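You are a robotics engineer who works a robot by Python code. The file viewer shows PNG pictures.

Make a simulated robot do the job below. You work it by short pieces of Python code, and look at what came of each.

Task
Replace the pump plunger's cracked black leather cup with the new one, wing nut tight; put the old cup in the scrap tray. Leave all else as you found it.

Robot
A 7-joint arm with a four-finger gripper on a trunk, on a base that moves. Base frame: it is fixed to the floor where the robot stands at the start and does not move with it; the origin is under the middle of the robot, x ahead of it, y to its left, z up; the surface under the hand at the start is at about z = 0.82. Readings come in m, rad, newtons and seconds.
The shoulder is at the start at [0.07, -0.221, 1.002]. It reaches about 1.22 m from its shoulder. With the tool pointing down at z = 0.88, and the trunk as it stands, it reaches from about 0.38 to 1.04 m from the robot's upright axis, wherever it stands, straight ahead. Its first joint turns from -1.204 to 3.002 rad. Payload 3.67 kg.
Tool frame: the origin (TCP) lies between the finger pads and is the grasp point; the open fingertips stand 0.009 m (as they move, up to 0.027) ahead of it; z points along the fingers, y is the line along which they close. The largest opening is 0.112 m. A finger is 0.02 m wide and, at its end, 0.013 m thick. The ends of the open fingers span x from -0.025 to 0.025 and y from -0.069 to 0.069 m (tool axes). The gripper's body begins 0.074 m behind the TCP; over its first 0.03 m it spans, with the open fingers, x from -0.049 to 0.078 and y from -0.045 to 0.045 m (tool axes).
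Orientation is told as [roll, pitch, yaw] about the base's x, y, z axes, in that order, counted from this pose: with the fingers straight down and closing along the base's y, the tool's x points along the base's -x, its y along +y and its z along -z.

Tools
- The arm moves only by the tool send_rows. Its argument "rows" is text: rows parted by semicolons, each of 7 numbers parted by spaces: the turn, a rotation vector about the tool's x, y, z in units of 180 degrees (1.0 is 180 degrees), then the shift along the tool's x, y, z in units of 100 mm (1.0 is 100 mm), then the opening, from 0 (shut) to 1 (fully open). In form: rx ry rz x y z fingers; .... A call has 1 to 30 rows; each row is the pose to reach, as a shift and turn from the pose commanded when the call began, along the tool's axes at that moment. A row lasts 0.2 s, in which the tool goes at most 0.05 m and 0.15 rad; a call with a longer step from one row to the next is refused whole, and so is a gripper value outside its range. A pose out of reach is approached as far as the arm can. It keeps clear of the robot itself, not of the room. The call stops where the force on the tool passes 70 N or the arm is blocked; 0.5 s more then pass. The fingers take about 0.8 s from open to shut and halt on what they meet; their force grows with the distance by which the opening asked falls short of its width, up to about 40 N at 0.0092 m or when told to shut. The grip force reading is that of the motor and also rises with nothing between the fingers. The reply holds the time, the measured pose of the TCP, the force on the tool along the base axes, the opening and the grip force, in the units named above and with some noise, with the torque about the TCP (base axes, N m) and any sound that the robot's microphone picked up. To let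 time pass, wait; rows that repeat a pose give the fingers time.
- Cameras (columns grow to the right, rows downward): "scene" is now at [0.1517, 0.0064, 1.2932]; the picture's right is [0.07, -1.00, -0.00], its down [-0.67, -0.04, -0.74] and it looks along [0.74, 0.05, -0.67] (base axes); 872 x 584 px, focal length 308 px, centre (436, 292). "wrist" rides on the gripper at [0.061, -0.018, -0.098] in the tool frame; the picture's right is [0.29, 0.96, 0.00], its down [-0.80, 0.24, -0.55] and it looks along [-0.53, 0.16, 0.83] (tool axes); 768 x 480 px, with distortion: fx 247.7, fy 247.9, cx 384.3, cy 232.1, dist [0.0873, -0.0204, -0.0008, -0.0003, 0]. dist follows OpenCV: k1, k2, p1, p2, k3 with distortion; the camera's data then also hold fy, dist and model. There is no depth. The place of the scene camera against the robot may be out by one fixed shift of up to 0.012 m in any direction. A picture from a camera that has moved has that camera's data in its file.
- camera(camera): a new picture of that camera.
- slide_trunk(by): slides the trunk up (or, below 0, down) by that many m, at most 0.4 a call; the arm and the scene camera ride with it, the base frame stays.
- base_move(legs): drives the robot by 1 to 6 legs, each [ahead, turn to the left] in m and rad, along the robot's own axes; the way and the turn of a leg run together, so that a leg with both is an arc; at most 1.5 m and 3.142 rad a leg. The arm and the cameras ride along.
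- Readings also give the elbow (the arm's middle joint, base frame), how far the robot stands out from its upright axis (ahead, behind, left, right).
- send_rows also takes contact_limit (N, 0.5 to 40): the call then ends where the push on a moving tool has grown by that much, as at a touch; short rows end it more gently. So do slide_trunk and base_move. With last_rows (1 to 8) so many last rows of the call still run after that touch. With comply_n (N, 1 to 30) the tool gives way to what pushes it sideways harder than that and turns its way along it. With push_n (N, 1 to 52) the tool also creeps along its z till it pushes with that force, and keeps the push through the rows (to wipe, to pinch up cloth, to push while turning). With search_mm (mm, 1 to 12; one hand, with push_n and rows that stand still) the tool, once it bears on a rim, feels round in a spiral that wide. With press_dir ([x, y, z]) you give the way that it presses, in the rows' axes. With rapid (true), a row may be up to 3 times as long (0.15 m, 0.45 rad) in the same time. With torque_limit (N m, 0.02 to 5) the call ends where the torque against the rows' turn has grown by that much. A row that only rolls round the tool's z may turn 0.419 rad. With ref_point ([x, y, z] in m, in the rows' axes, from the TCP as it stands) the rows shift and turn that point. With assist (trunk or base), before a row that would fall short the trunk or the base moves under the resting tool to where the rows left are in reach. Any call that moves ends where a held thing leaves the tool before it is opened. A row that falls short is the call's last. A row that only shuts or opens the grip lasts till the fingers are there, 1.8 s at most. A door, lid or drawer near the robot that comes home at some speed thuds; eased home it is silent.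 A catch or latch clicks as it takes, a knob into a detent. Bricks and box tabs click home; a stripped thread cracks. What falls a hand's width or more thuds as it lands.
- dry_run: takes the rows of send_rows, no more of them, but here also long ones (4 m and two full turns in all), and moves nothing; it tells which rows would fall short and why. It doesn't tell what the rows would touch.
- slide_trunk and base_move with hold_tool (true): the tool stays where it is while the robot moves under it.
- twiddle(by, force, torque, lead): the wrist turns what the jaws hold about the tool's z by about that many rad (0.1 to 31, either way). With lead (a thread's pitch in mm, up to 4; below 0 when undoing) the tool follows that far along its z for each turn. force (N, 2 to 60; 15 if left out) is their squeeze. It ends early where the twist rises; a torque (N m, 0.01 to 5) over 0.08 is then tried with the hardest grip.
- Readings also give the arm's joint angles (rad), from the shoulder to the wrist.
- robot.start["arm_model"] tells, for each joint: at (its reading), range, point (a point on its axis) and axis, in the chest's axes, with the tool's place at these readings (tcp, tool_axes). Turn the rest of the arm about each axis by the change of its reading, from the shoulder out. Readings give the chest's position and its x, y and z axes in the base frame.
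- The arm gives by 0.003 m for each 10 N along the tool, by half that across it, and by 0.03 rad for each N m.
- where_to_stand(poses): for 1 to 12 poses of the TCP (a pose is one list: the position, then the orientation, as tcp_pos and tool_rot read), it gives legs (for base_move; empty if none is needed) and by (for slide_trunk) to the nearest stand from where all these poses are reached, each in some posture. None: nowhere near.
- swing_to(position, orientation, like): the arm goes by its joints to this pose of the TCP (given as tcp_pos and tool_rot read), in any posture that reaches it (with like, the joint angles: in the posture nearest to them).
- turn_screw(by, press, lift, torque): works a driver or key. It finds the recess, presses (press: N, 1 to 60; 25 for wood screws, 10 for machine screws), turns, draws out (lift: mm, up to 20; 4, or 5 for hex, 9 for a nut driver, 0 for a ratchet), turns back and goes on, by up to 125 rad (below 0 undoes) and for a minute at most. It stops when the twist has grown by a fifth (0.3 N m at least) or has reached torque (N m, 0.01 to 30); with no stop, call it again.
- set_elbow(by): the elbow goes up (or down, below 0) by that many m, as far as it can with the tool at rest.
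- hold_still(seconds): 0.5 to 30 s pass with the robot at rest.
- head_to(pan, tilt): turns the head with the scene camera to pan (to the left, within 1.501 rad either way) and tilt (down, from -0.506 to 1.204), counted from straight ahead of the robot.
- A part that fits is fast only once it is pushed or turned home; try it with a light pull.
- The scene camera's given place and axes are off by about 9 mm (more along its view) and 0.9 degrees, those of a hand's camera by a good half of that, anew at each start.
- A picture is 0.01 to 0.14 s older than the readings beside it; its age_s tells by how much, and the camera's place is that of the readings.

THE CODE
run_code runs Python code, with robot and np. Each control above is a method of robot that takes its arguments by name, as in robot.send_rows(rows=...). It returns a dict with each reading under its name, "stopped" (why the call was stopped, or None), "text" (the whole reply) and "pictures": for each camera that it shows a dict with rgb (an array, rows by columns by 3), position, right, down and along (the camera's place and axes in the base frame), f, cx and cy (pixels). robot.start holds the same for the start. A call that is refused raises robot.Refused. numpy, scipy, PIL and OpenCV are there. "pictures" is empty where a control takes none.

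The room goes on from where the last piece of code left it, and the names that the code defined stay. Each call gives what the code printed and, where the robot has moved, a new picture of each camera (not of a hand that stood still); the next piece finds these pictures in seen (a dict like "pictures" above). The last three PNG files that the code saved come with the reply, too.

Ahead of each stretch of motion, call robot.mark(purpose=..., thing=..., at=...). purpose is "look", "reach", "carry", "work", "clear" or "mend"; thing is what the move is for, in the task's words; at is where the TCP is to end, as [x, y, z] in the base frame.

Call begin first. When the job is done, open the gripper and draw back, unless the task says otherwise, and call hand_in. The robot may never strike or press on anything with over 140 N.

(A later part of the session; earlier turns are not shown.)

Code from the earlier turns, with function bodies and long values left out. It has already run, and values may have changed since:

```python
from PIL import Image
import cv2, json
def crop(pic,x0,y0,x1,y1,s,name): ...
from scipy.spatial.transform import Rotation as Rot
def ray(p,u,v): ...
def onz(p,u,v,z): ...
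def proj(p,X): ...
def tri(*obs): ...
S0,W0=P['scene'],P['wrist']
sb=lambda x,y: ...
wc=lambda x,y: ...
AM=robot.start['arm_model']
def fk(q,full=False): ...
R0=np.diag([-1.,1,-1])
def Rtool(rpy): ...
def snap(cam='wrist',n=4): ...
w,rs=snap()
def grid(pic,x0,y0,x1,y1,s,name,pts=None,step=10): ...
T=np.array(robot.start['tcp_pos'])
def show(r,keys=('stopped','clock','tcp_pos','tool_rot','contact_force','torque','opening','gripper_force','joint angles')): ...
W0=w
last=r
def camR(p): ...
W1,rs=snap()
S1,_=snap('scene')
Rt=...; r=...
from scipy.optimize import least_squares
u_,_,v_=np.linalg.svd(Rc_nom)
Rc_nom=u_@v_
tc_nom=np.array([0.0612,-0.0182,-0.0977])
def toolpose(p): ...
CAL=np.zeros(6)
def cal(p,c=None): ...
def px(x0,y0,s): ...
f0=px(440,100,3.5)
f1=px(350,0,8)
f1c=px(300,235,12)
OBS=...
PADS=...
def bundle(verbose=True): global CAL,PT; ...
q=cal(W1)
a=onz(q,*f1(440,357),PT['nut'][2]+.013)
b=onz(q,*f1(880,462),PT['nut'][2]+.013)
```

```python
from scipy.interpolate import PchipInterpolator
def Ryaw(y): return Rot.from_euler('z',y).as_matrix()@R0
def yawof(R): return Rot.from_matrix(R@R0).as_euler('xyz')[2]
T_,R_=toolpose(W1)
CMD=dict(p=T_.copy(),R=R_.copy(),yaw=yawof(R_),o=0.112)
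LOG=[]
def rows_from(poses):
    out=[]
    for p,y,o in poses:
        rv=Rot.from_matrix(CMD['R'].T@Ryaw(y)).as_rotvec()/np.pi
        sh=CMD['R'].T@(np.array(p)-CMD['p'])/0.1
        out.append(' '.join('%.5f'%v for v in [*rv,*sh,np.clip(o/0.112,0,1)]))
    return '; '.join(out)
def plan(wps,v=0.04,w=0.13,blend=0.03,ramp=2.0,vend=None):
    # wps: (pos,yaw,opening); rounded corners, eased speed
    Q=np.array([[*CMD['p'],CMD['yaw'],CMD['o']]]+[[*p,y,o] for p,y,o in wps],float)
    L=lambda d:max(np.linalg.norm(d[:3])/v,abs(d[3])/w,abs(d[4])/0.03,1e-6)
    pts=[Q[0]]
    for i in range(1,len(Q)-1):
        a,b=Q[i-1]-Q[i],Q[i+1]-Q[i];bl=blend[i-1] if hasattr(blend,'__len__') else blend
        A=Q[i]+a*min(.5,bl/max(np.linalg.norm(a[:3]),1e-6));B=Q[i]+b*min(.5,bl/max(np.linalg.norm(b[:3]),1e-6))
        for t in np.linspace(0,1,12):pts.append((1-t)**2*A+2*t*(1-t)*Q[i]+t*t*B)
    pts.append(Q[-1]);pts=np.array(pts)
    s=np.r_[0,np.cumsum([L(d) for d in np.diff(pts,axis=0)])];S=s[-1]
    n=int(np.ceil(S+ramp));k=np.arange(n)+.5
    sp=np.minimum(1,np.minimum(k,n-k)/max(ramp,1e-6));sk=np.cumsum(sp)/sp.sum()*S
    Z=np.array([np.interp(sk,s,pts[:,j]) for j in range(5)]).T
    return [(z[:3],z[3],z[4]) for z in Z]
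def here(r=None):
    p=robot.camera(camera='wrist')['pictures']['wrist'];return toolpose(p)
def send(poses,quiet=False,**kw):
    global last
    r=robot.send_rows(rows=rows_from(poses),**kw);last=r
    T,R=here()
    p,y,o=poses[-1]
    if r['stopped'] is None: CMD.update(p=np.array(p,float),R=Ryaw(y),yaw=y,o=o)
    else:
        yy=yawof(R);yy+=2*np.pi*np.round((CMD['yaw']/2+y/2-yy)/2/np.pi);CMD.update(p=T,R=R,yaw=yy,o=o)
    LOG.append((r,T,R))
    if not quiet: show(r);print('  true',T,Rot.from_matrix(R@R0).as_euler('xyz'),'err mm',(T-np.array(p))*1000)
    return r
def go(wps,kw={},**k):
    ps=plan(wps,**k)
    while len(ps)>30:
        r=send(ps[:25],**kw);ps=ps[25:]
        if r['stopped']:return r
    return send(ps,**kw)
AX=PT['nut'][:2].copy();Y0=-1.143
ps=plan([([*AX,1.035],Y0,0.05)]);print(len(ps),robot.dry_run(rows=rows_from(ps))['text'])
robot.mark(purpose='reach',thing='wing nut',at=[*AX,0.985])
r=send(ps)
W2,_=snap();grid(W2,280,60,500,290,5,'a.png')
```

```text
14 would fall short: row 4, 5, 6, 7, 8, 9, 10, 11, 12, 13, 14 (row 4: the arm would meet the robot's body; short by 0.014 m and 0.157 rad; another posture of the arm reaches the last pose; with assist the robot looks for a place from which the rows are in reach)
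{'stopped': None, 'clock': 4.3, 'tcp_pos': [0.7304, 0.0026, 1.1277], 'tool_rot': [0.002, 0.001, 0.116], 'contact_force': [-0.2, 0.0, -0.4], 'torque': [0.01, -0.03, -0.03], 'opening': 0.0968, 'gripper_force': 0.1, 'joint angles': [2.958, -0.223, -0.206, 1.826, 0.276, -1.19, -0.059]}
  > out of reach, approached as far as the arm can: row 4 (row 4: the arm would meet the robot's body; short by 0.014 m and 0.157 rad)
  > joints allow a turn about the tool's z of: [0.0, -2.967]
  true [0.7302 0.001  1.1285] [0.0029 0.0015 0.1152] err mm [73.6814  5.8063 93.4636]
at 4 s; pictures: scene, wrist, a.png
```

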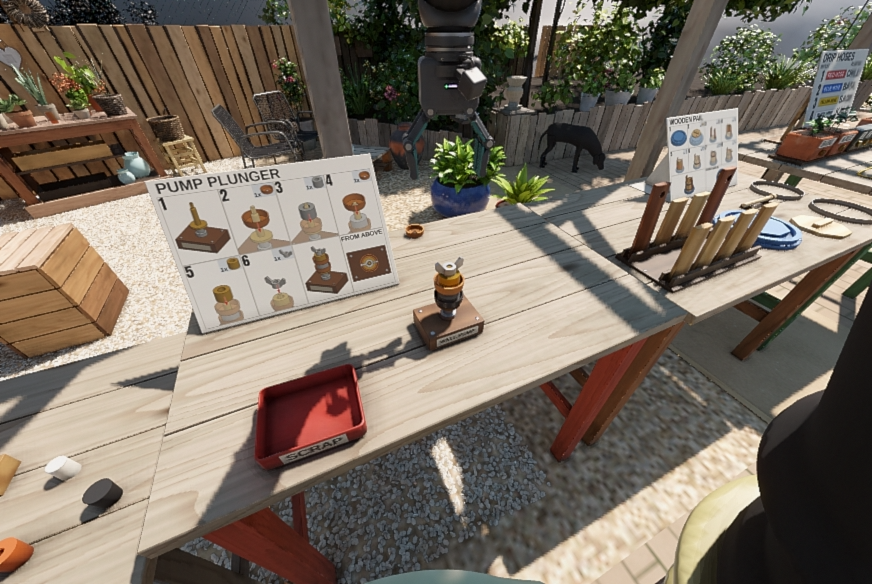

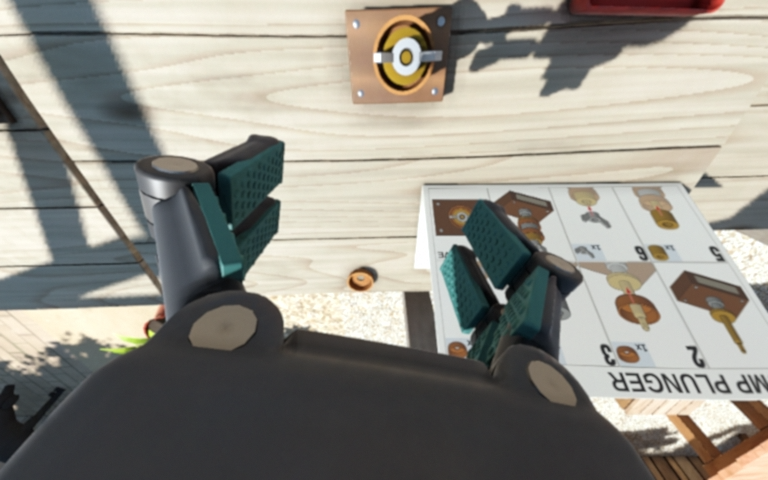

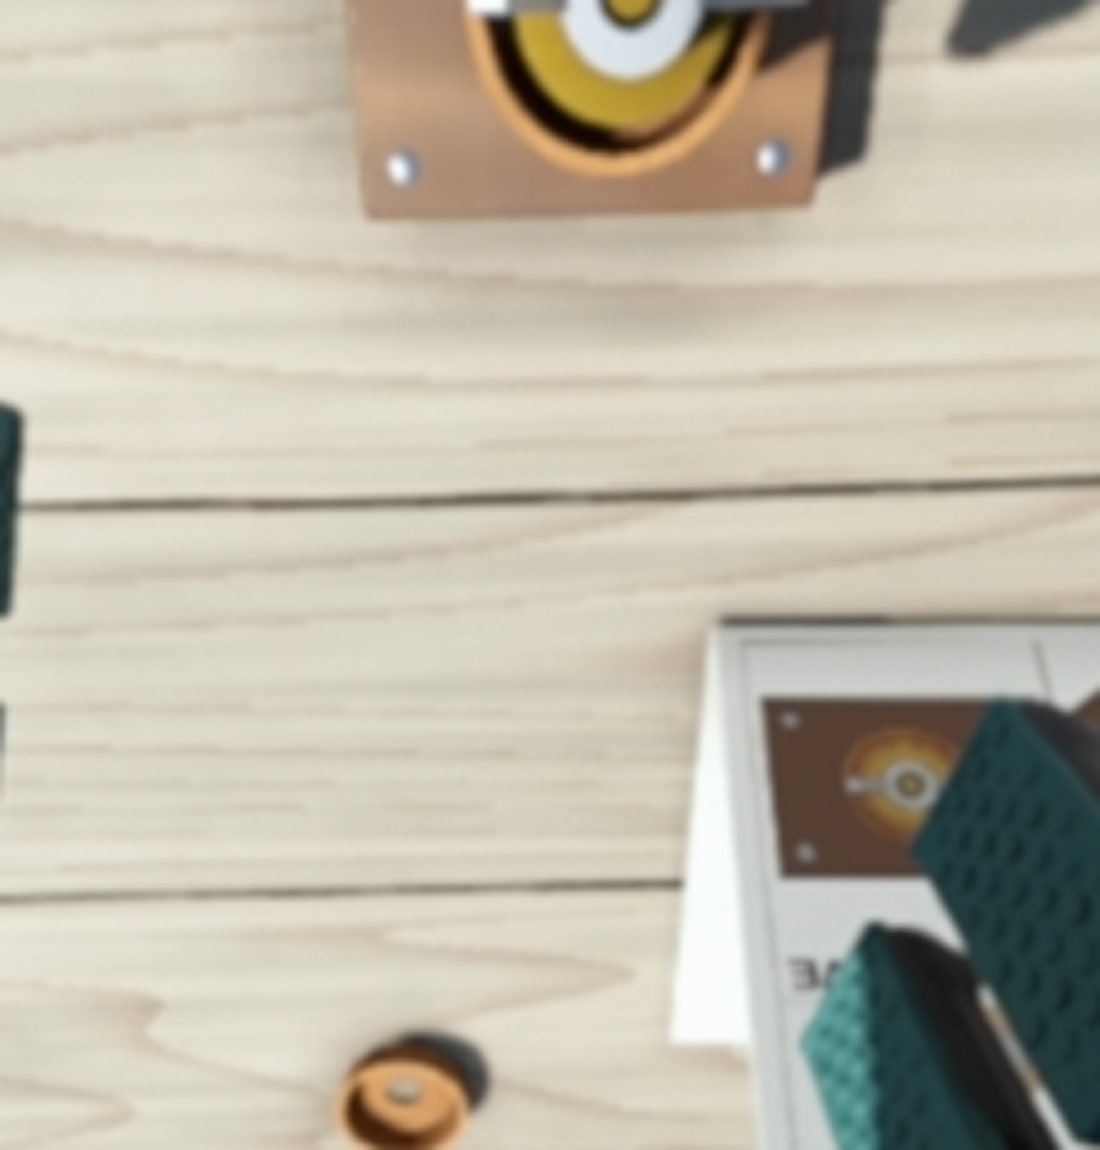

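```python
print(last['elbow'],last['chest position'])
rng=np.array(AM['range'])
CH=np.array([0.0490,0.0065,1.002]);CR=Rot.from_euler('z',0.33).as_matrix()
def ik(p,yaw,ez,q0,dz=0):
    pt=CR.T@(np.array(p)-CH-[0,0,dz]);At=CR.T@Ryaw(yaw)
    def f(q):
        T,A,pts=fk(q,True);return np.r_[T-pt,.3*Rot.from_matrix(A@At.T).as_rotvec(),.1*(pts[3][2]-ez)]
    s=least_squares(f,q0);T,A,pts=fk(s.x,True);return s.x,np.abs(s.fun[:6]).max(),CR@pts[3]+CH+[0,0,dz]
q0=np.array(last['joint angles'])
for dz in(0,0.15):
  for ez in(0.40,0.3,0.2):
    print('dz',dz,'elbow above shoulder',ez)
    for n,p in dict(nut=[*AX,1.0],low=[*AX,.9],tray=[.454,.22,.88],park=[.72,-.18,.85],new=[1.046,.085,.85]).items():
        q,e,el=ik(p,0.3,ez-dz*.5,q0,dz);print('  ',n,q.round(2),round(e,4),el.round(2),'margin',np.min(np.minimum(q-rng[:,0],rng[:,1]-q)).round(2))
ps=plan([([*AX,1.035],Y0,0.05)]);print(len(ps),robot.dry_run(rows=rows_from(ps))['text'])
```

```text
[0.2735, -0.0322, 1.497] [0.0493, 0.0072, 1.0009]
dz 0 elbow above shoulder 0.4
   nut [ 2.85 -0.64 -0.45  2.14  0.78 -1.13 -0.71] 0.0 [0.24 0.15 1.4 ] margin -0.23
   low [ 2.75 -0.56 -0.34  2.21  0.86 -0.9  -0.74] 0.0 [0.29 0.14 1.4 ] margin -0.16
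   tray [ 3.2  -0.67  0.44  2.27  0.9  -0.85 -0.16] 0.0 [0.09 0.14 1.4 ] margin -0.27
   park [ 2.54 -0.27 -0.6   2.16  0.82 -0.76 -1.04] 0.0 [0.44 0.03 1.4 ] margin 0.13
   new [ 2.16  0.03 -0.02  1.06 -0.   -1.09 -0.  ] 0.0014 [ 0.62 -0.05  1.26] margin 0.43
dz 0 elbow above shoulder 0.3
   nut [ 2.63 -0.86 -0.77  2.14  0.98 -1.36 -0.91] 0.0 [0.25 0.24 1.3 ] margin -0.46
   low [ 2.58 -0.81 -0.62  2.21  1.09 -1.15 -0.94] 0.0 [0.28 0.24 1.3 ] margin -0.41
   tray [ 3.37 -0.93  0.4   2.27  1.12 -1.11 -0.35] 0.0 [0.02 0.21 1.3 ] margin -0.53
   park [ 2.31 -0.5  -0.88  2.16  1.12 -1.04 -1.28] 0.0 [0.46 0.15 1.3 ] margin -0.1
   new [ 2.15  0.03 -0.02  1.05 -0.   -1.1  -0.  ] 0.0005 [ 0.62 -0.05  1.26] margin 0.43
dz 0 elbow above shoulder 0.2
   nut [ 2.31 -0.99 -1.18  2.14  1.12 -1.58 -1.03] 0.0 [0.28 0.29 1.2 ] margin -0.59
   low [ 2.32 -0.98 -0.96  2.21  1.23 -1.38 -1.05] 0.0 [0.29 0.29 1.2 ] margin -0.57
   tray [ 3.55 -1.14  0.42  2.27  1.25 -1.34 -0.45] 0.0 [-0.02  0.26  1.2 ] margin -0.74
   park [ 2.07 -0.63 -1.16  2.16  1.28 -1.27 -1.37] 0.0 [0.47 0.21 1.2 ] margin -0.22
   new [ 2.03 -0.3  -0.67  1.05  0.77 -1.24 -0.37] 0.0 [0.58 0.09 1.2 ] margin 0.1
dz 0.15 elbow above shoulder 0.4
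   nut [ 2.58 -0.72 -0.48  2.23  1.1  -0.98 -0.93] 0.0 [0.31 0.21 1.48] margin -0.31
   low [ 2.47 -0.57 -0.34  2.24  1.2  -0.71 -0.99] 0.0 [0.39 0.18 1.48] margin -0.17
   tray [ 2.94 -0.83  0.43  2.28  1.26 -0.65 -0.44] 0.0 [0.15 0.23 1.48] margin -0.43
   park [ 2.31 -0.16 -0.51  2.15  1.1  -0.53 -1.26] 0.0 [0.55 0.01 1.48] margin 0.24
   new [ 1.99  0.03 -0.01  1.06 -0.   -0.93 -0.  ] 0.0015 [ 0.66 -0.04  1.33] margin 0.43
dz 0.15 elbow above shoulder 0.3
   nut [ 2.37 -0.91 -0.78  2.23  1.26 -1.22 -1.04] 0.0 [0.3  0.28 1.38] margin -0.51
   low [ 2.3  -0.82 -0.61  2.24  1.39 -1.   -1.1 ] 0.0 [0.35 0.26 1.38] margin -0.42
   tray [ 3.16 -1.09  0.45  2.28  1.44 -0.95 -0.53] 0.0 [0.06 0.27 1.38] margin -0.69
   park [ 2.11 -0.43 -0.77  2.15  1.4  -0.87 -1.43] 0.0 [0.53 0.14 1.38] margin -0.02
   new [ 1.98  0.03 -0.01  1.05 -0.   -0.93 -0.  ] 0.0005 [ 0.66 -0.04  1.33] margin 0.43
dz 0.15 elbow above shoulder 0.2
   nut [ 2.06 -1.04 -1.16  2.23  1.37 -1.44 -1.1 ] 0.0 [0.3  0.31 1.28] margin -0.63
   low [ 2.05 -0.98 -0.94  2.24  1.5  -1.24 -1.13] 0.0 [0.32 0.31 1.28] margin -0.58
   tray [ 3.47 -1.29  0.62  2.28  1.54 -1.19 -0.55] 0.0 [0.01 0.29 1.28] margin -0.89
   park [ 1.89 -0.58 -1.03  2.15  1.54 -1.13 -1.47] 0.0 [0.52 0.2  1.28] margin -0.18
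   new [ 1.88 -0.28 -0.64  1.05  0.81 -1.08 -0.39] 0.0 [0.61 0.1  1.28] margin 0.12
3 every row is in reach
at 4 s; pictures: scene, wrist
```

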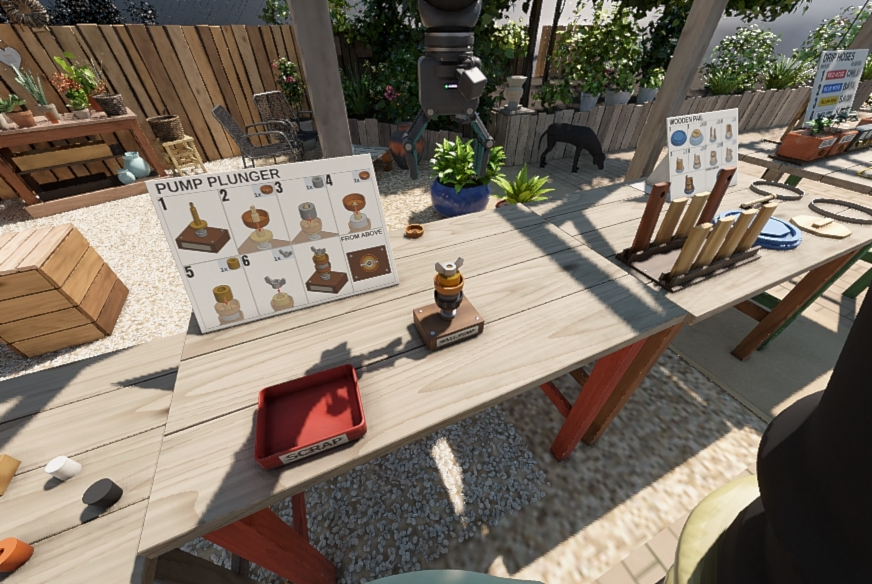

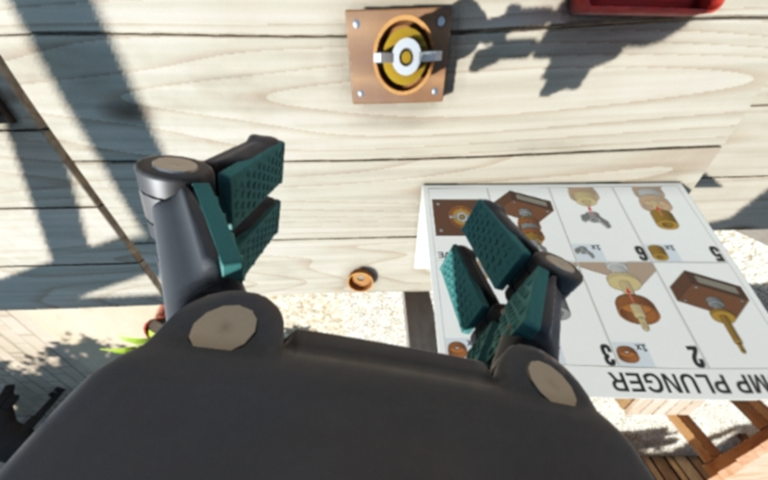

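```python
def sync(o=None):
    T,R=here();yy=yawof(R);yy+=2*np.pi*np.round((CMD['yaw']-yy)/2/np.pi);CMD.update(p=T,R=R,yaw=yy)
    if o is not None:CMD['o']=o
CMD['yaw']=0.1;sync(0.0968);print(CMD)
qo=np.array([2.2,0.7,0.9,2.0,-0.9,-1.4,1.0])
for dz in(0,0.1):
  for ez in(0.40,0.3,0.2):
    print('dz',dz,'elbow above shoulder',ez)
    for n,p in dict(nut=[*AX,1.0],low=[*AX,.9],tray=[.454,.22,.88],park=[.72,-.18,.85],new=[1.046,.085,.85]).items():
        q,e,el=ik(p,0.3,ez-dz*.5,qo,dz);print('  ',n,q.round(2),round(e,4),el.round(2),'margin',np.min(np.minimum(q-rng[:,0],rng[:,1]-q)).round(2))
```

```text
{'p': array([0.7302, 0.001 , 1.1285]), 'R': array([[-0.9934, -0.1149, -0.0018],
       [-0.1149,  0.9934,  0.0027],
       [ 0.0015,  0.0029, -1.    ]]), 'yaw': np.float64(0.11516408324864638), 'o': 0.0968}
dz 0 elbow above shoulder 0.4
   nut [ 2.81  0.62  0.51  2.14 -0.78 -1.13  0.83] 0.0 [ 0.44 -0.4   1.4 ] margin 0.16
   low [ 2.72  0.54  0.4   2.21 -0.86 -0.9   0.86] 0.0 [ 0.47 -0.35  1.4 ] margin 0.25
   tray [ 2.5   0.21  0.96  2.27 -0.9  -0.85  1.52] 0.0 [ 0.52 -0.15  1.4 ] margin 0.25
   park [ 2.82  0.58 -0.04  2.16 -0.82 -0.76  0.44] 0.0 [ 0.44 -0.39  1.4 ] margin 0.15
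   new [ 2.16  0.03 -0.02  1.06 -0.   -1.09 -0.  ] 0.0014 [ 0.62 -0.05  1.26] margin 0.43
dz 0 elbow above shoulder 0.3
   nut [ 2.58  0.83  0.84  2.14 -0.98 -1.36  1.02] 0.0 [ 0.51 -0.46  1.3 ] margin 0.38
   low [ 2.53  0.78  0.69  2.21 -1.09 -1.15  1.06] 0.0 [ 0.53 -0.43  1.3 ] margin 0.3
   tray [ 2.24  0.35  1.19  2.27 -1.12 -1.11  1.72] 0.0 [ 0.61 -0.19  1.3 ] margin 0.25
   park [ 2.79  0.89  0.17  2.16 -1.12 -1.04  0.68] 0.0 [ 0.46 -0.51  1.3 ] margin 0.18
   new [ 2.15  0.03 -0.02  1.05 -0.   -1.1  -0.  ] 0.0005 [ 0.62 -0.05  1.26] margin 0.43
dz 0 elbow above shoulder 0.2
   nut [ 2.26  0.95  1.24  2.14 -1.12 -1.58  1.15] 0.0 [ 0.57 -0.48  1.2 ] margin 0.38
   low [ 2.27  0.94  1.02  2.21 -1.23 -1.38  1.16] 0.0 [ 0.57 -0.47  1.2 ] margin 0.3
   tray [ 2.    0.41  1.41  2.27 -1.25 -1.34  1.82] 0.0 [ 0.67 -0.2   1.2 ] margin 0.25
   park [ 2.66  1.12  0.42  2.16 -1.28 -1.27  0.78] 0.0 [ 0.47 -0.57  1.2 ] margin 0.3
   new [ 2.04  0.35  0.64  1.05 -0.77 -1.24  0.37] 0.0 [ 0.67 -0.18  1.2 ] margin 0.75
dz 0.1 elbow above shoulder 0.4
   nut [ 2.63  0.68  0.54  2.21 -0.99 -1.03  0.98] 0.0 [ 0.51 -0.4   1.45] margin 0.3
   low [ 2.53  0.55  0.4   2.24 -1.09 -0.78  1.03] 0.0 [ 0.54 -0.34  1.45] margin 0.27
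   tray [ 2.35  0.13  0.88  2.29 -1.14 -0.72  1.71] 0.0 [ 0.56 -0.09  1.45] margin 0.22
   park [ 2.63  0.62 -0.03  2.17 -1.02 -0.62  0.59] 0.0 [ 0.51 -0.39  1.45] margin 0.34
   new [ 2.05  0.03 -0.01  1.07 -0.   -0.98 -0.  ] 0.0014 [ 0.64 -0.04  1.31] margin 0.43
dz 0.1 elbow above shoulder 0.3
   nut [ 2.41  0.87  0.85  2.21 -1.16 -1.27  1.11] 0.0 [ 0.55 -0.46  1.35] margin 0.3
   low [ 2.35  0.79  0.67  2.24 -1.29 -1.05  1.16] 0.0 [ 0.58 -0.42  1.35] margin 0.27
   tray [ 2.12  0.28  1.08  2.29 -1.34 -1.    1.83] 0.0 [ 0.64 -0.15  1.35] margin 0.22
   park [ 2.59  0.93  0.2   2.17 -1.31 -0.93  0.78] 0.0 [ 0.51 -0.51  1.35] margin 0.35
   new [ 2.05  0.03 -0.01  1.06 -0.   -0.98 -0.  ] 0.0004 [ 0.64 -0.04  1.31] margin 0.43
dz 0.1 elbow above shoulder 0.2
   nut [ 2.1   0.98  1.23  2.21 -1.28 -1.49  1.2 ] 0.0 [ 0.59 -0.48  1.25] margin 0.3
   low [ 2.1   0.94  1.    2.24 -1.41 -1.28  1.22] 0.0 [ 0.6  -0.46  1.25] margin 0.27
   tray [ 1.9   0.37  1.27  2.29 -1.45 -1.24  1.88] 0.0 [ 0.69 -0.17  1.25] margin 0.22
   park [ 2.43  1.16  0.48  2.17 -1.45 -1.18  0.84] 0.0 [ 0.5  -0.57  1.25] margin 0.35
   new [ 1.94  0.36  0.64  1.06 -0.82 -1.13  0.39] 0.0 [ 0.69 -0.18  1.25] margin 0.76
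at 4 s; pictures: none, as the robot has not moved
```

```python
qt,e,el=ik([*AX,1.06],Y0,0.31,np.array([2.58,0.83,0.84,2.14,-0.98,-1.36,2.46]));print(qt,e,el)
for t in np.linspace(0,1,7):
    T,A,pts=fk(q0+(qt-q0)*t,True);print((CR@T+CH).round(3),(CR@A)[:,2].round(2),(CR@pts[3]+CH).round(2))
```

```text
[ 2.6159  0.8328  0.9054  2.0712 -0.9182 -1.4611  2.4419] 5.969529037752608e-10 [ 0.4998 -0.4591  1.312 ]
[0.73  0.001 1.129] [-0.  0. -1.] [ 0.27 -0.04  1.5 ]
[0.699 0.011 1.068] [-0.19 -0.04 -0.98] [ 0.33 -0.11  1.5 ]
[0.669 0.019 1.032] [-0.3  -0.1  -0.95] [ 0.38 -0.18  1.49]
[0.648 0.023 1.018] [-0.32 -0.14 -0.94] [ 0.43 -0.25  1.46]
[0.639 0.022 1.019] [-0.27 -0.14 -0.95] [ 0.46 -0.32  1.42]
[0.642 0.014 1.034] [-0.16 -0.09 -0.98] [ 0.49 -0.39  1.37]
[ 0.657 -0.005  1.06 ] [ 0. -0. -1.] [ 0.5  -0.46  1.31]
at 4 s; pictures: none, as the robot has not moved
```

```python
qt,e,el=ik([*AX,1.08],Y0,0.31,qt)
robot.mark(purpose='reach',thing='wing nut',at=[*AX,0.985])
r=robot.swing_to(position=[*AX,1.08],orientation=[0,0,Y0],like=list(qt));last=r;show(r);print(r['elbow'],r['chest position'])
CMD['yaw']=Y0;sync();print(CMD)
W3,_=snap();grid(W3,300,40,500,240,5,'a.png');grid(W2,335,0,465,115,8,'b.png')
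```

```text
{'stopped': None, 'clock': 9.3, 'tcp_pos': [0.6566, -0.0052, 1.079], 'tool_rot': [-0.005, 0.005, -1.145], 'contact_force': [0.0, -0.8, 0.4], 'torque': [-0.04, 0.02, 0.01], 'opening': 0.0968, 'gripper_force': 0.1, 'joint angles': [2.613, 0.838, 0.944, 2.046, -0.901, -1.506, 2.44]}
[0.502, -0.4578, 1.3105] [0.0491, 0.0083, 1.0009]
{'p': array([ 0.6562, -0.0058,  1.0786]), 'R': array([[-0.4159,  0.9094, -0.0059],
       [ 0.9094,  0.4159,  0.0033],
       [ 0.0054, -0.004 , -1.    ]]), 'yaw': np.float64(-1.141868822568166), 'o': 0.0968}
at 9 s; pictures: scene, wrist, a.png, b.png
```

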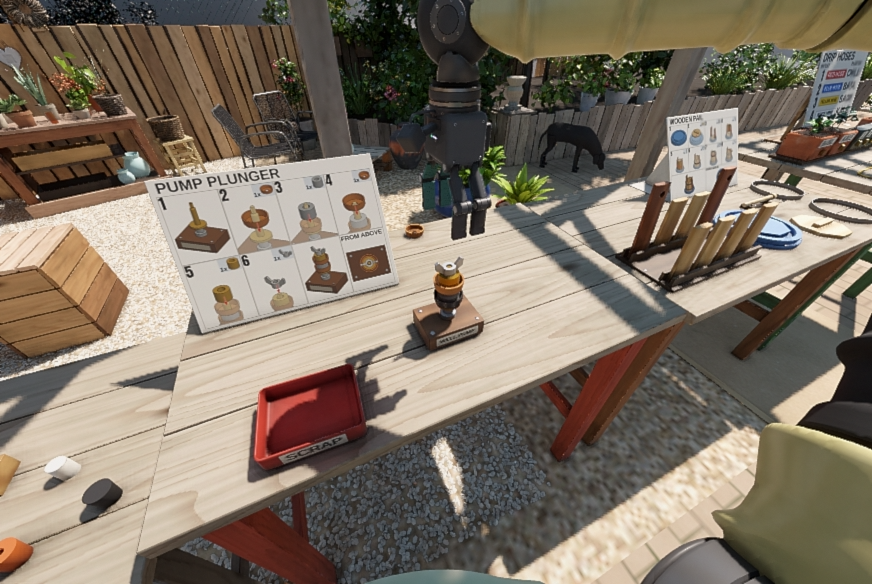

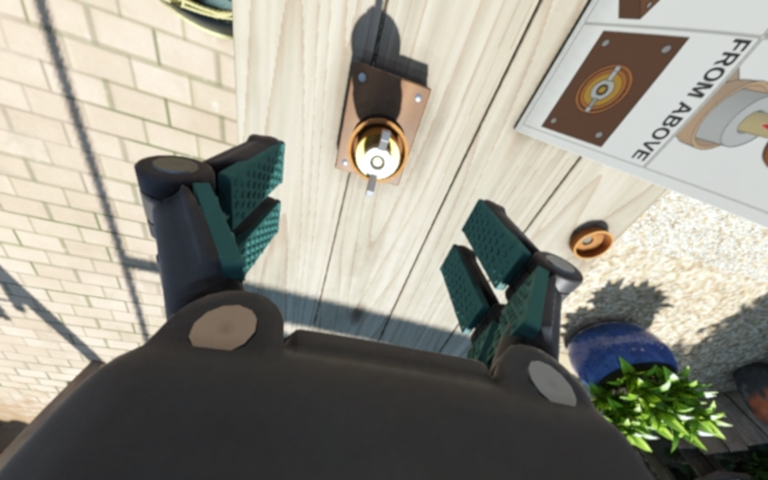

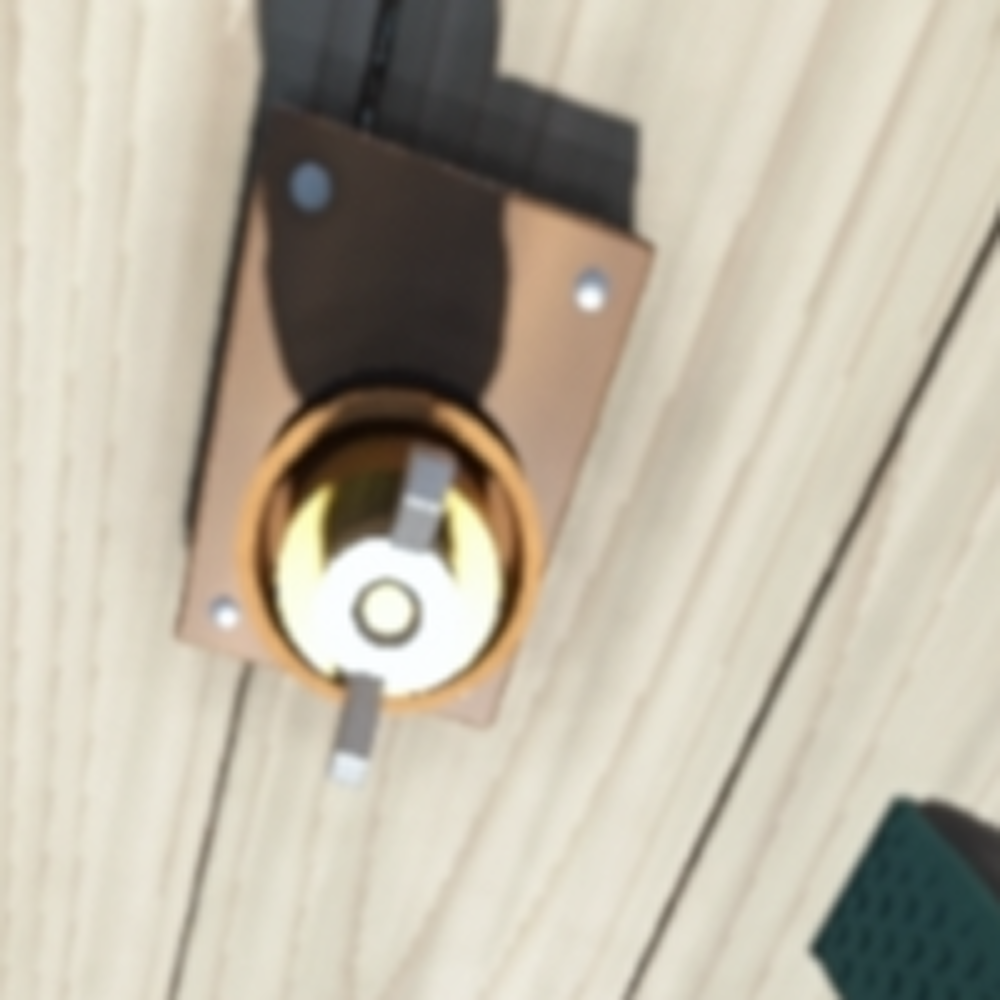

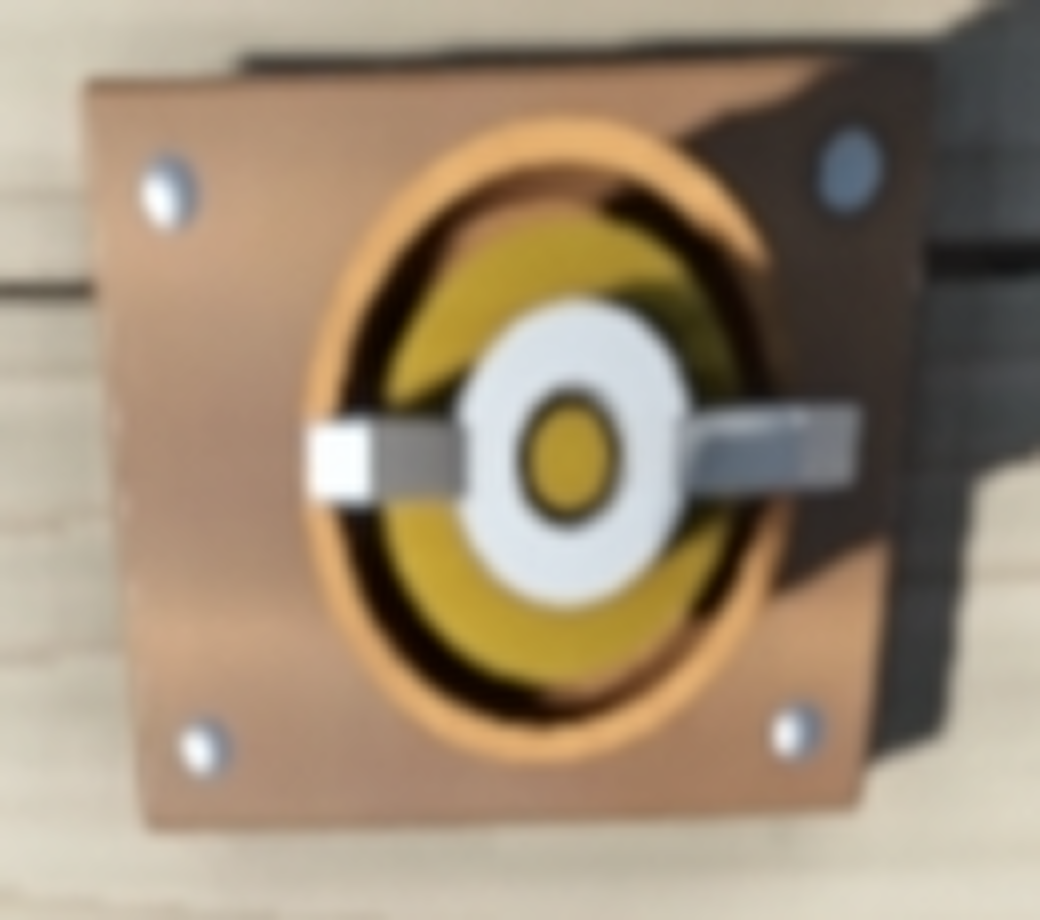

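```python
CMD.update(p=np.array([*AX,1.08]),R=Ryaw(Y0),yaw=Y0)
f2=px(335,0,8);f3=px(300,40,5)
OBS+=[(W2,'nut',f2(570,457)),(W2,'sNR',f2(170,193)),(W2,'sNL',f2(850,170)),(W2,'sFR',f2(205,749)),(W2,'sFL',f2(796,733)),(W2,'cuph',px(280,60,5)(403,1092)),
(W3,'nut',f3(386,611)),(W3,'sNR',f3(226,612)),(W3,'sNL',f3(310,187)),(W3,'sFL',f3(590,290))]
# wing top ridges (centres)
OBS+=[(W1,'wL',f1(864,459)),(W2,'wL',f2(800,446)),(W3,'wL',f3(423,503)),(W1,'wR',f1(472,362)),(W2,'wR',f2(372,460)),(W3,'wR',f3(352,754))]
s=bundle()
def circ(c,r,z,n=40): a=np.linspace(0,2*np.pi,n,endpoint=False);return np.c_[c[0]+r*np.cos(a),c[1]+r*np.sin(a),np.full(n,z)]
q=cal(W2)
for n,a,b,z in(('hub',(572,297),(565,608),.9705),('hole',(572,385),(568,528),.9705),('brass',(562,213),(555,688),.958),('cup',(560,115),(545,763),.945),('cupin',(560,163),(545,727),.945),('wing t',(340,425),(340,503),.98),('span',(308,463),(860,443),.98)):
    print(n,np.linalg.norm(onz(q,*f2(*a),z)-onz(q,*f2(*b),z)))
grid(W0,490,145,610,225,9,'a.png');grid(W3,555,210,625,270,12,'b.png')
```

```text
cal [ 0.0029  0.0035 -0.0039 -0.0044  0.014   0.0029] [ 0.0004  0.0002 -0.0056] sd [0.0006 0.0004 0.0011 0.0021 0.0022 0.0013] rms 0.5321962671618868 max 2.000522236528621
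nut [ 0.6545 -0.0046  0.9734] [0.0003 0.0003 0.0015]
sNR [ 0.6448 -0.0621  0.8536] [0.0004 0.0006 0.0019]
sNL [0.6049 0.0254 0.8539] [0.0005 0.0004 0.0021]
sFR [ 0.7051 -0.0353  0.8543] [0.0005 0.0007 0.0022]
sFL [0.6653 0.0524 0.8521] [0.0004 0.0005 0.0036]
cuph [1.0399 0.0849 0.8231] [0.0032 0.0015 0.004 ]
wL [0.646  0.0148 0.9873] [0.0003 0.0003 0.0016]
wR [ 0.6632 -0.0233  0.9864] [0.0003 0.0003 0.0016]
hub 0.025223772617018254
hole 0.011604586154976686
brass 0.04043499725942758
cup 0.057627393782114136
cupin 0.05021843642551838
wing t 0.006113565377287537
span 0.055388121929285286
at 9 s; pictures: a.png, b.png
```

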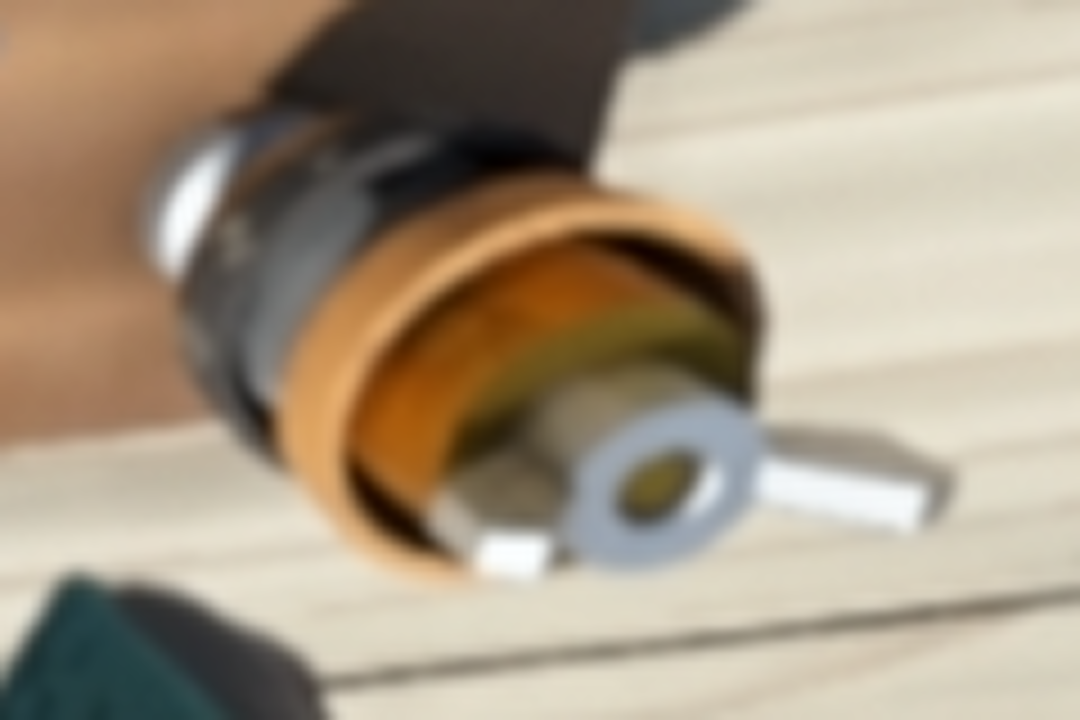

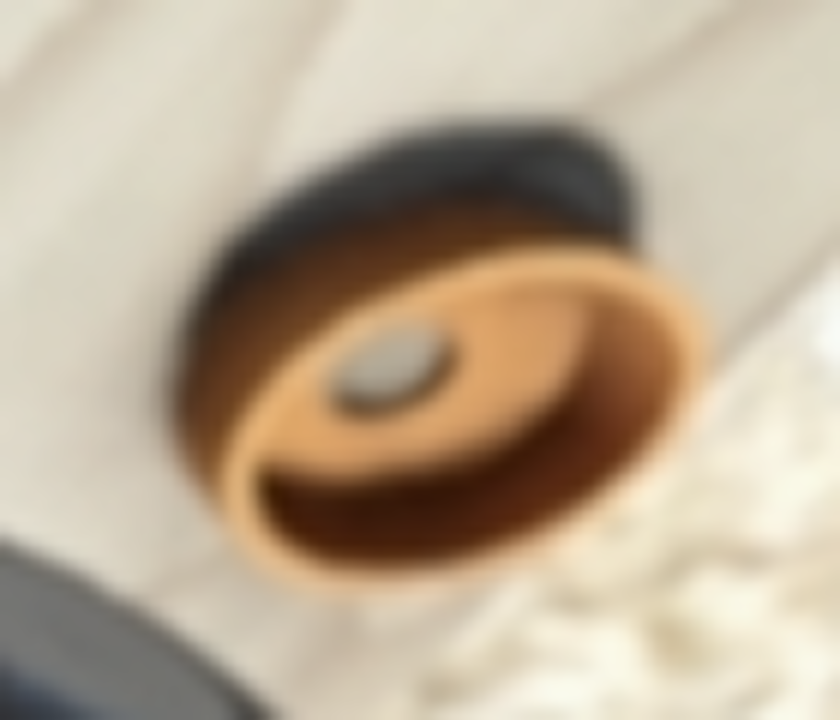

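```python
OBS+=[(W3,'cuph',px(555,210,12)(393,370)),(W3,'cupr',px(555,210,12)(465,419)),(W1,'cupr',f1c(394,394)),(W0,'cupr',px(440,190,6)(107,769))]
s=bundle();AX=PT['nut'][:2].copy()
# scene camera correction from the same points
def scal(p,c):
    q=dict(p);Rc=camR(p)@Rot.from_rotvec(c[3:]).as_matrix();q['position']=p['position']+camR(p)@c[:3];q['right'],q['down'],q['along']=Rc.T;return q
g1=px(400,245,9);g0=px(400,190,7)
SO=[(S1,'nut',g1(445,190)),(S1,'sNR',g1(695,660)),(S1,'sNL',g1(294,794)),(S1,'sFL',g1(183,594)),(S0,'nut',g0(398,333)),(S0,'sNR',g0(574,702)),(S0,'sNL',g0(274,780)),(S0,'sFL',g0(202,640)),(S0,'cupr',g0(201,120))]
ss=least_squares(lambda c:np.r_[np.ravel([(proj(scal(p,c),PT[n])[0]-uv)/.4 for p,n,uv in SO]),c[:3]/.009,c[3:]/.012],np.zeros(6),x_scale=.001);SC=ss.x;print(SC,ss.fun.round(1))
def overlay(p,q,box,s,name,curves):
    x0,y0,x1,y1=box
    im=np.ascontiguousarray(cv2.resize(p['rgb'][y0:y1,x0:x1],None,fx=s,fy=s,interpolation=cv2.INTER_CUBIC))
    cols=[(255,0,0),(0,200,0),(0,0,255),(255,0,255),(0,220,220),(255,255,0),(255,128,0),(255,255,255)]
    for i,c in enumerate(curves):
        for u,v in proj(q,c): cv2.circle(im,(int(round((u-x0+.5)*s-.5)),int(round((v-y0+.5)*s-.5))),2,cols[i%8],-1)
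    Image.fromarray(im).save(name)
zt=PT['nut'][2]
cv=[circ(AX,.0125,zt),circ(AX,.0125,zt-.014),circ(AX,.020,zt-.014),circ(AX,.028,zt-.028),circ(AX,.028,zt-.065),circ(AX,.024,zt-.046),circ(AX,.024,zt-.083)]
overlay(W0,cal(W0),(490,145,610,225),9,'a.png',cv);overlay(S1,scal(S1,SC),(420,250,480,330),12,'b.png',cv);overlay(W3,cal(W3),(340,105,420,205),10,'c.png',cv)
```

```text
cal [ 0.0032  0.0034 -0.004  -0.0054  0.0125  0.0029] [ 0.0005  0.0002 -0.0032] sd [0.0005 0.0004 0.0011 0.0019 0.0019 0.0013] rms 0.5773351217546389 max 1.7917739417955414
nut [ 0.6546 -0.0045  0.9739] [0.0003 0.0003 0.0014]
sNR [ 0.6451 -0.0618  0.8543] [0.0004 0.0005 0.0019]
sNL [0.6053 0.0255 0.8547] [0.0004 0.0004 0.002 ]
sFR [ 0.7053 -0.035   0.8548] [0.0005 0.0006 0.0022]
sFL [0.6655 0.0524 0.8535] [0.0004 0.0004 0.0035]
cuph [1.042  0.0863 0.8216] [0.0025 0.0009 0.0034]
wL [0.6461 0.0148 0.9877] [0.0003 0.0003 0.0015]
wR [ 0.6632 -0.0232  0.9868] [0.0003 0.0003 0.0016]
cupr [1.0436 0.0872 0.8318] [0.0025 0.0009 0.0033]
[ 0.0096 -0.0032  0.0121 -0.0076 -0.007  -0.0004] [-0.2  0.6 -0.7 -0.4  0.2 -0.6 -0.8  0.6  1.   0.   0.6 -0.6  0.4 -0.4 -0.5  0.4 -0.2  0.4  1.1 -0.4  1.3 -0.6 -0.6 -0. ]
at 9 s; pictures: a.png, b.png, c.png
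```

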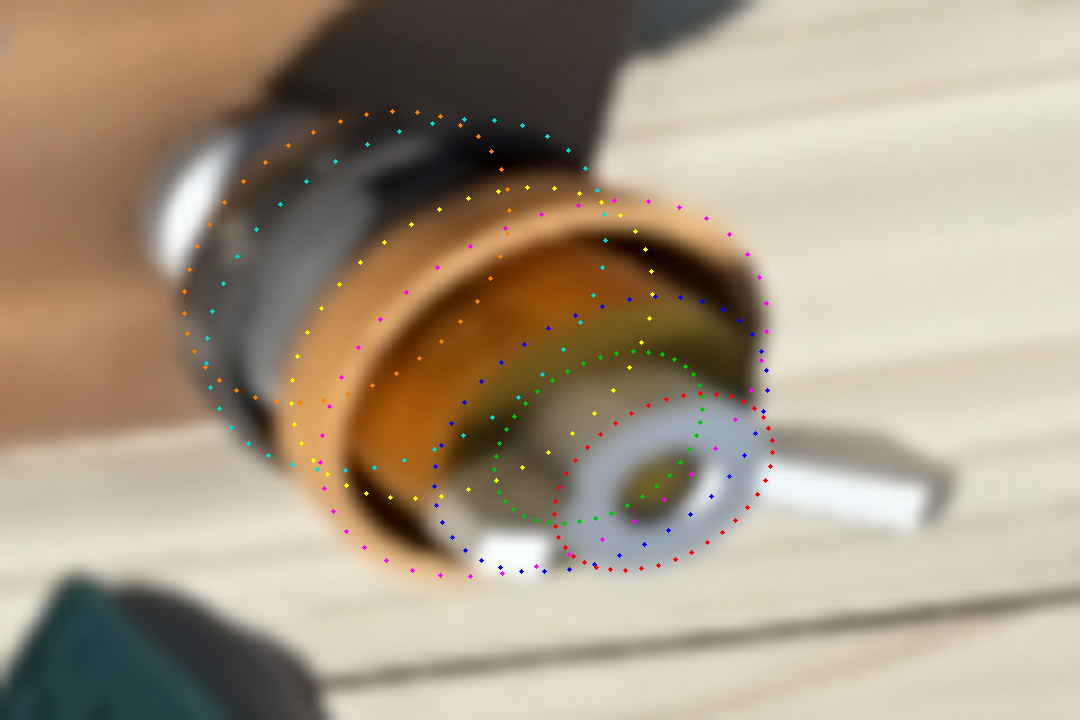

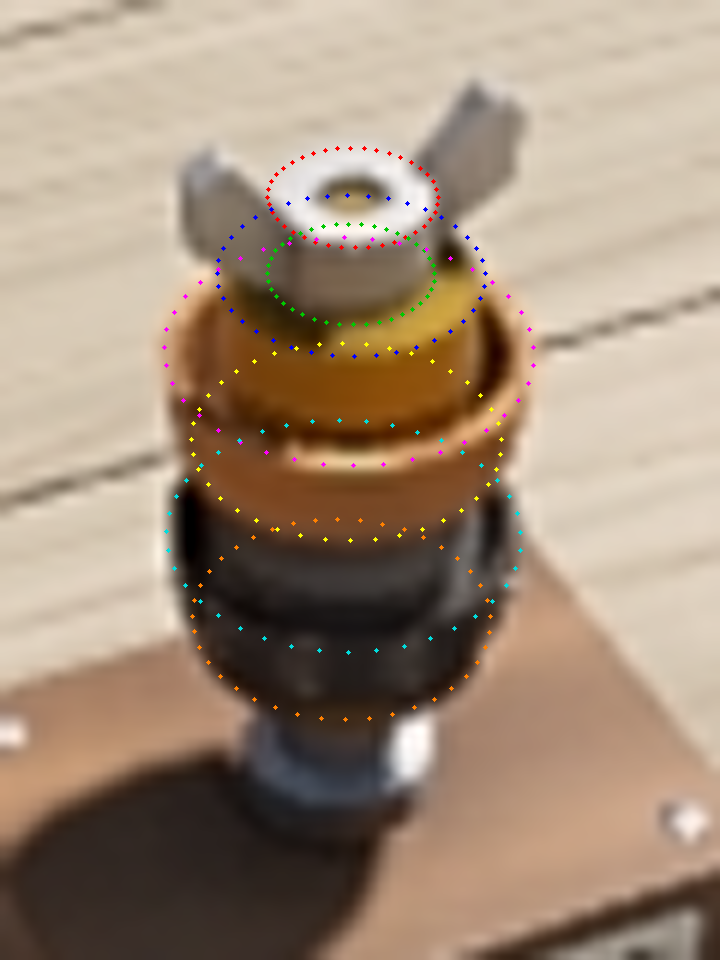

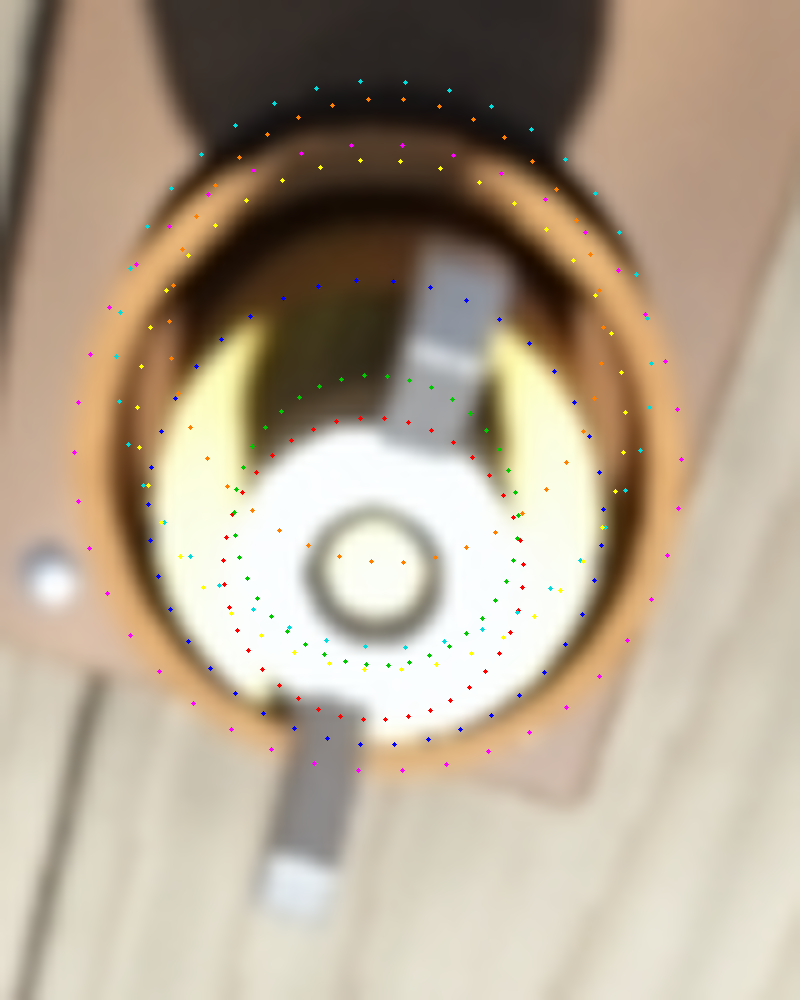

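```python
def intool(p,u,v,axis,val):
    T,R=toolpose(p);o,d=ray(cal(p),u,v);o=R.T@(o-T);d=R.T@d;return o+d*(val-o[axis])/d[axis]
print(intool(W3,*f3(902,797),0,.025),intool(W3,*f3(810,950),0,.005))
def safe(ps,**kw):
    t=robot.dry_run(rows=rows_from(ps))['text']
    if not t.startswith('every row'): print('DRY:',t);raise SystemExit('not sent')
    return send(ps,**kw)
r=safe(plan([([*AX,1.022],Y0,0.026)]))
W4,_=snap();grid(W4,300,110,470,290,6,'a.png')
```

```text
[0.025  0.0492 0.015 ] [0.005  0.0492 0.0159]
{'stopped': None, 'clock': 10.8, 'tcp_pos': [0.6536, -0.0057, 1.023], 'tool_rot': [0.001, -0.002, -1.143], 'contact_force': [-0.5, -0.2, 0.5], 'torque': [-0.02, 0.02, -0.04], 'opening': 0.026, 'gripper_force': 0.0, 'joint angles': [2.571, 0.85, 0.901, 2.121, -0.974, -1.417, 2.475]}
  > joints allow a turn about the tool's z of: [1.047, -5.585]
  true [ 0.6539 -0.0052  1.0209] [ 0.0029 -0.0006 -1.1425] err mm [-0.7199 -0.7507 -1.1134]
at 11 s; pictures: scene, wrist, a.png
```

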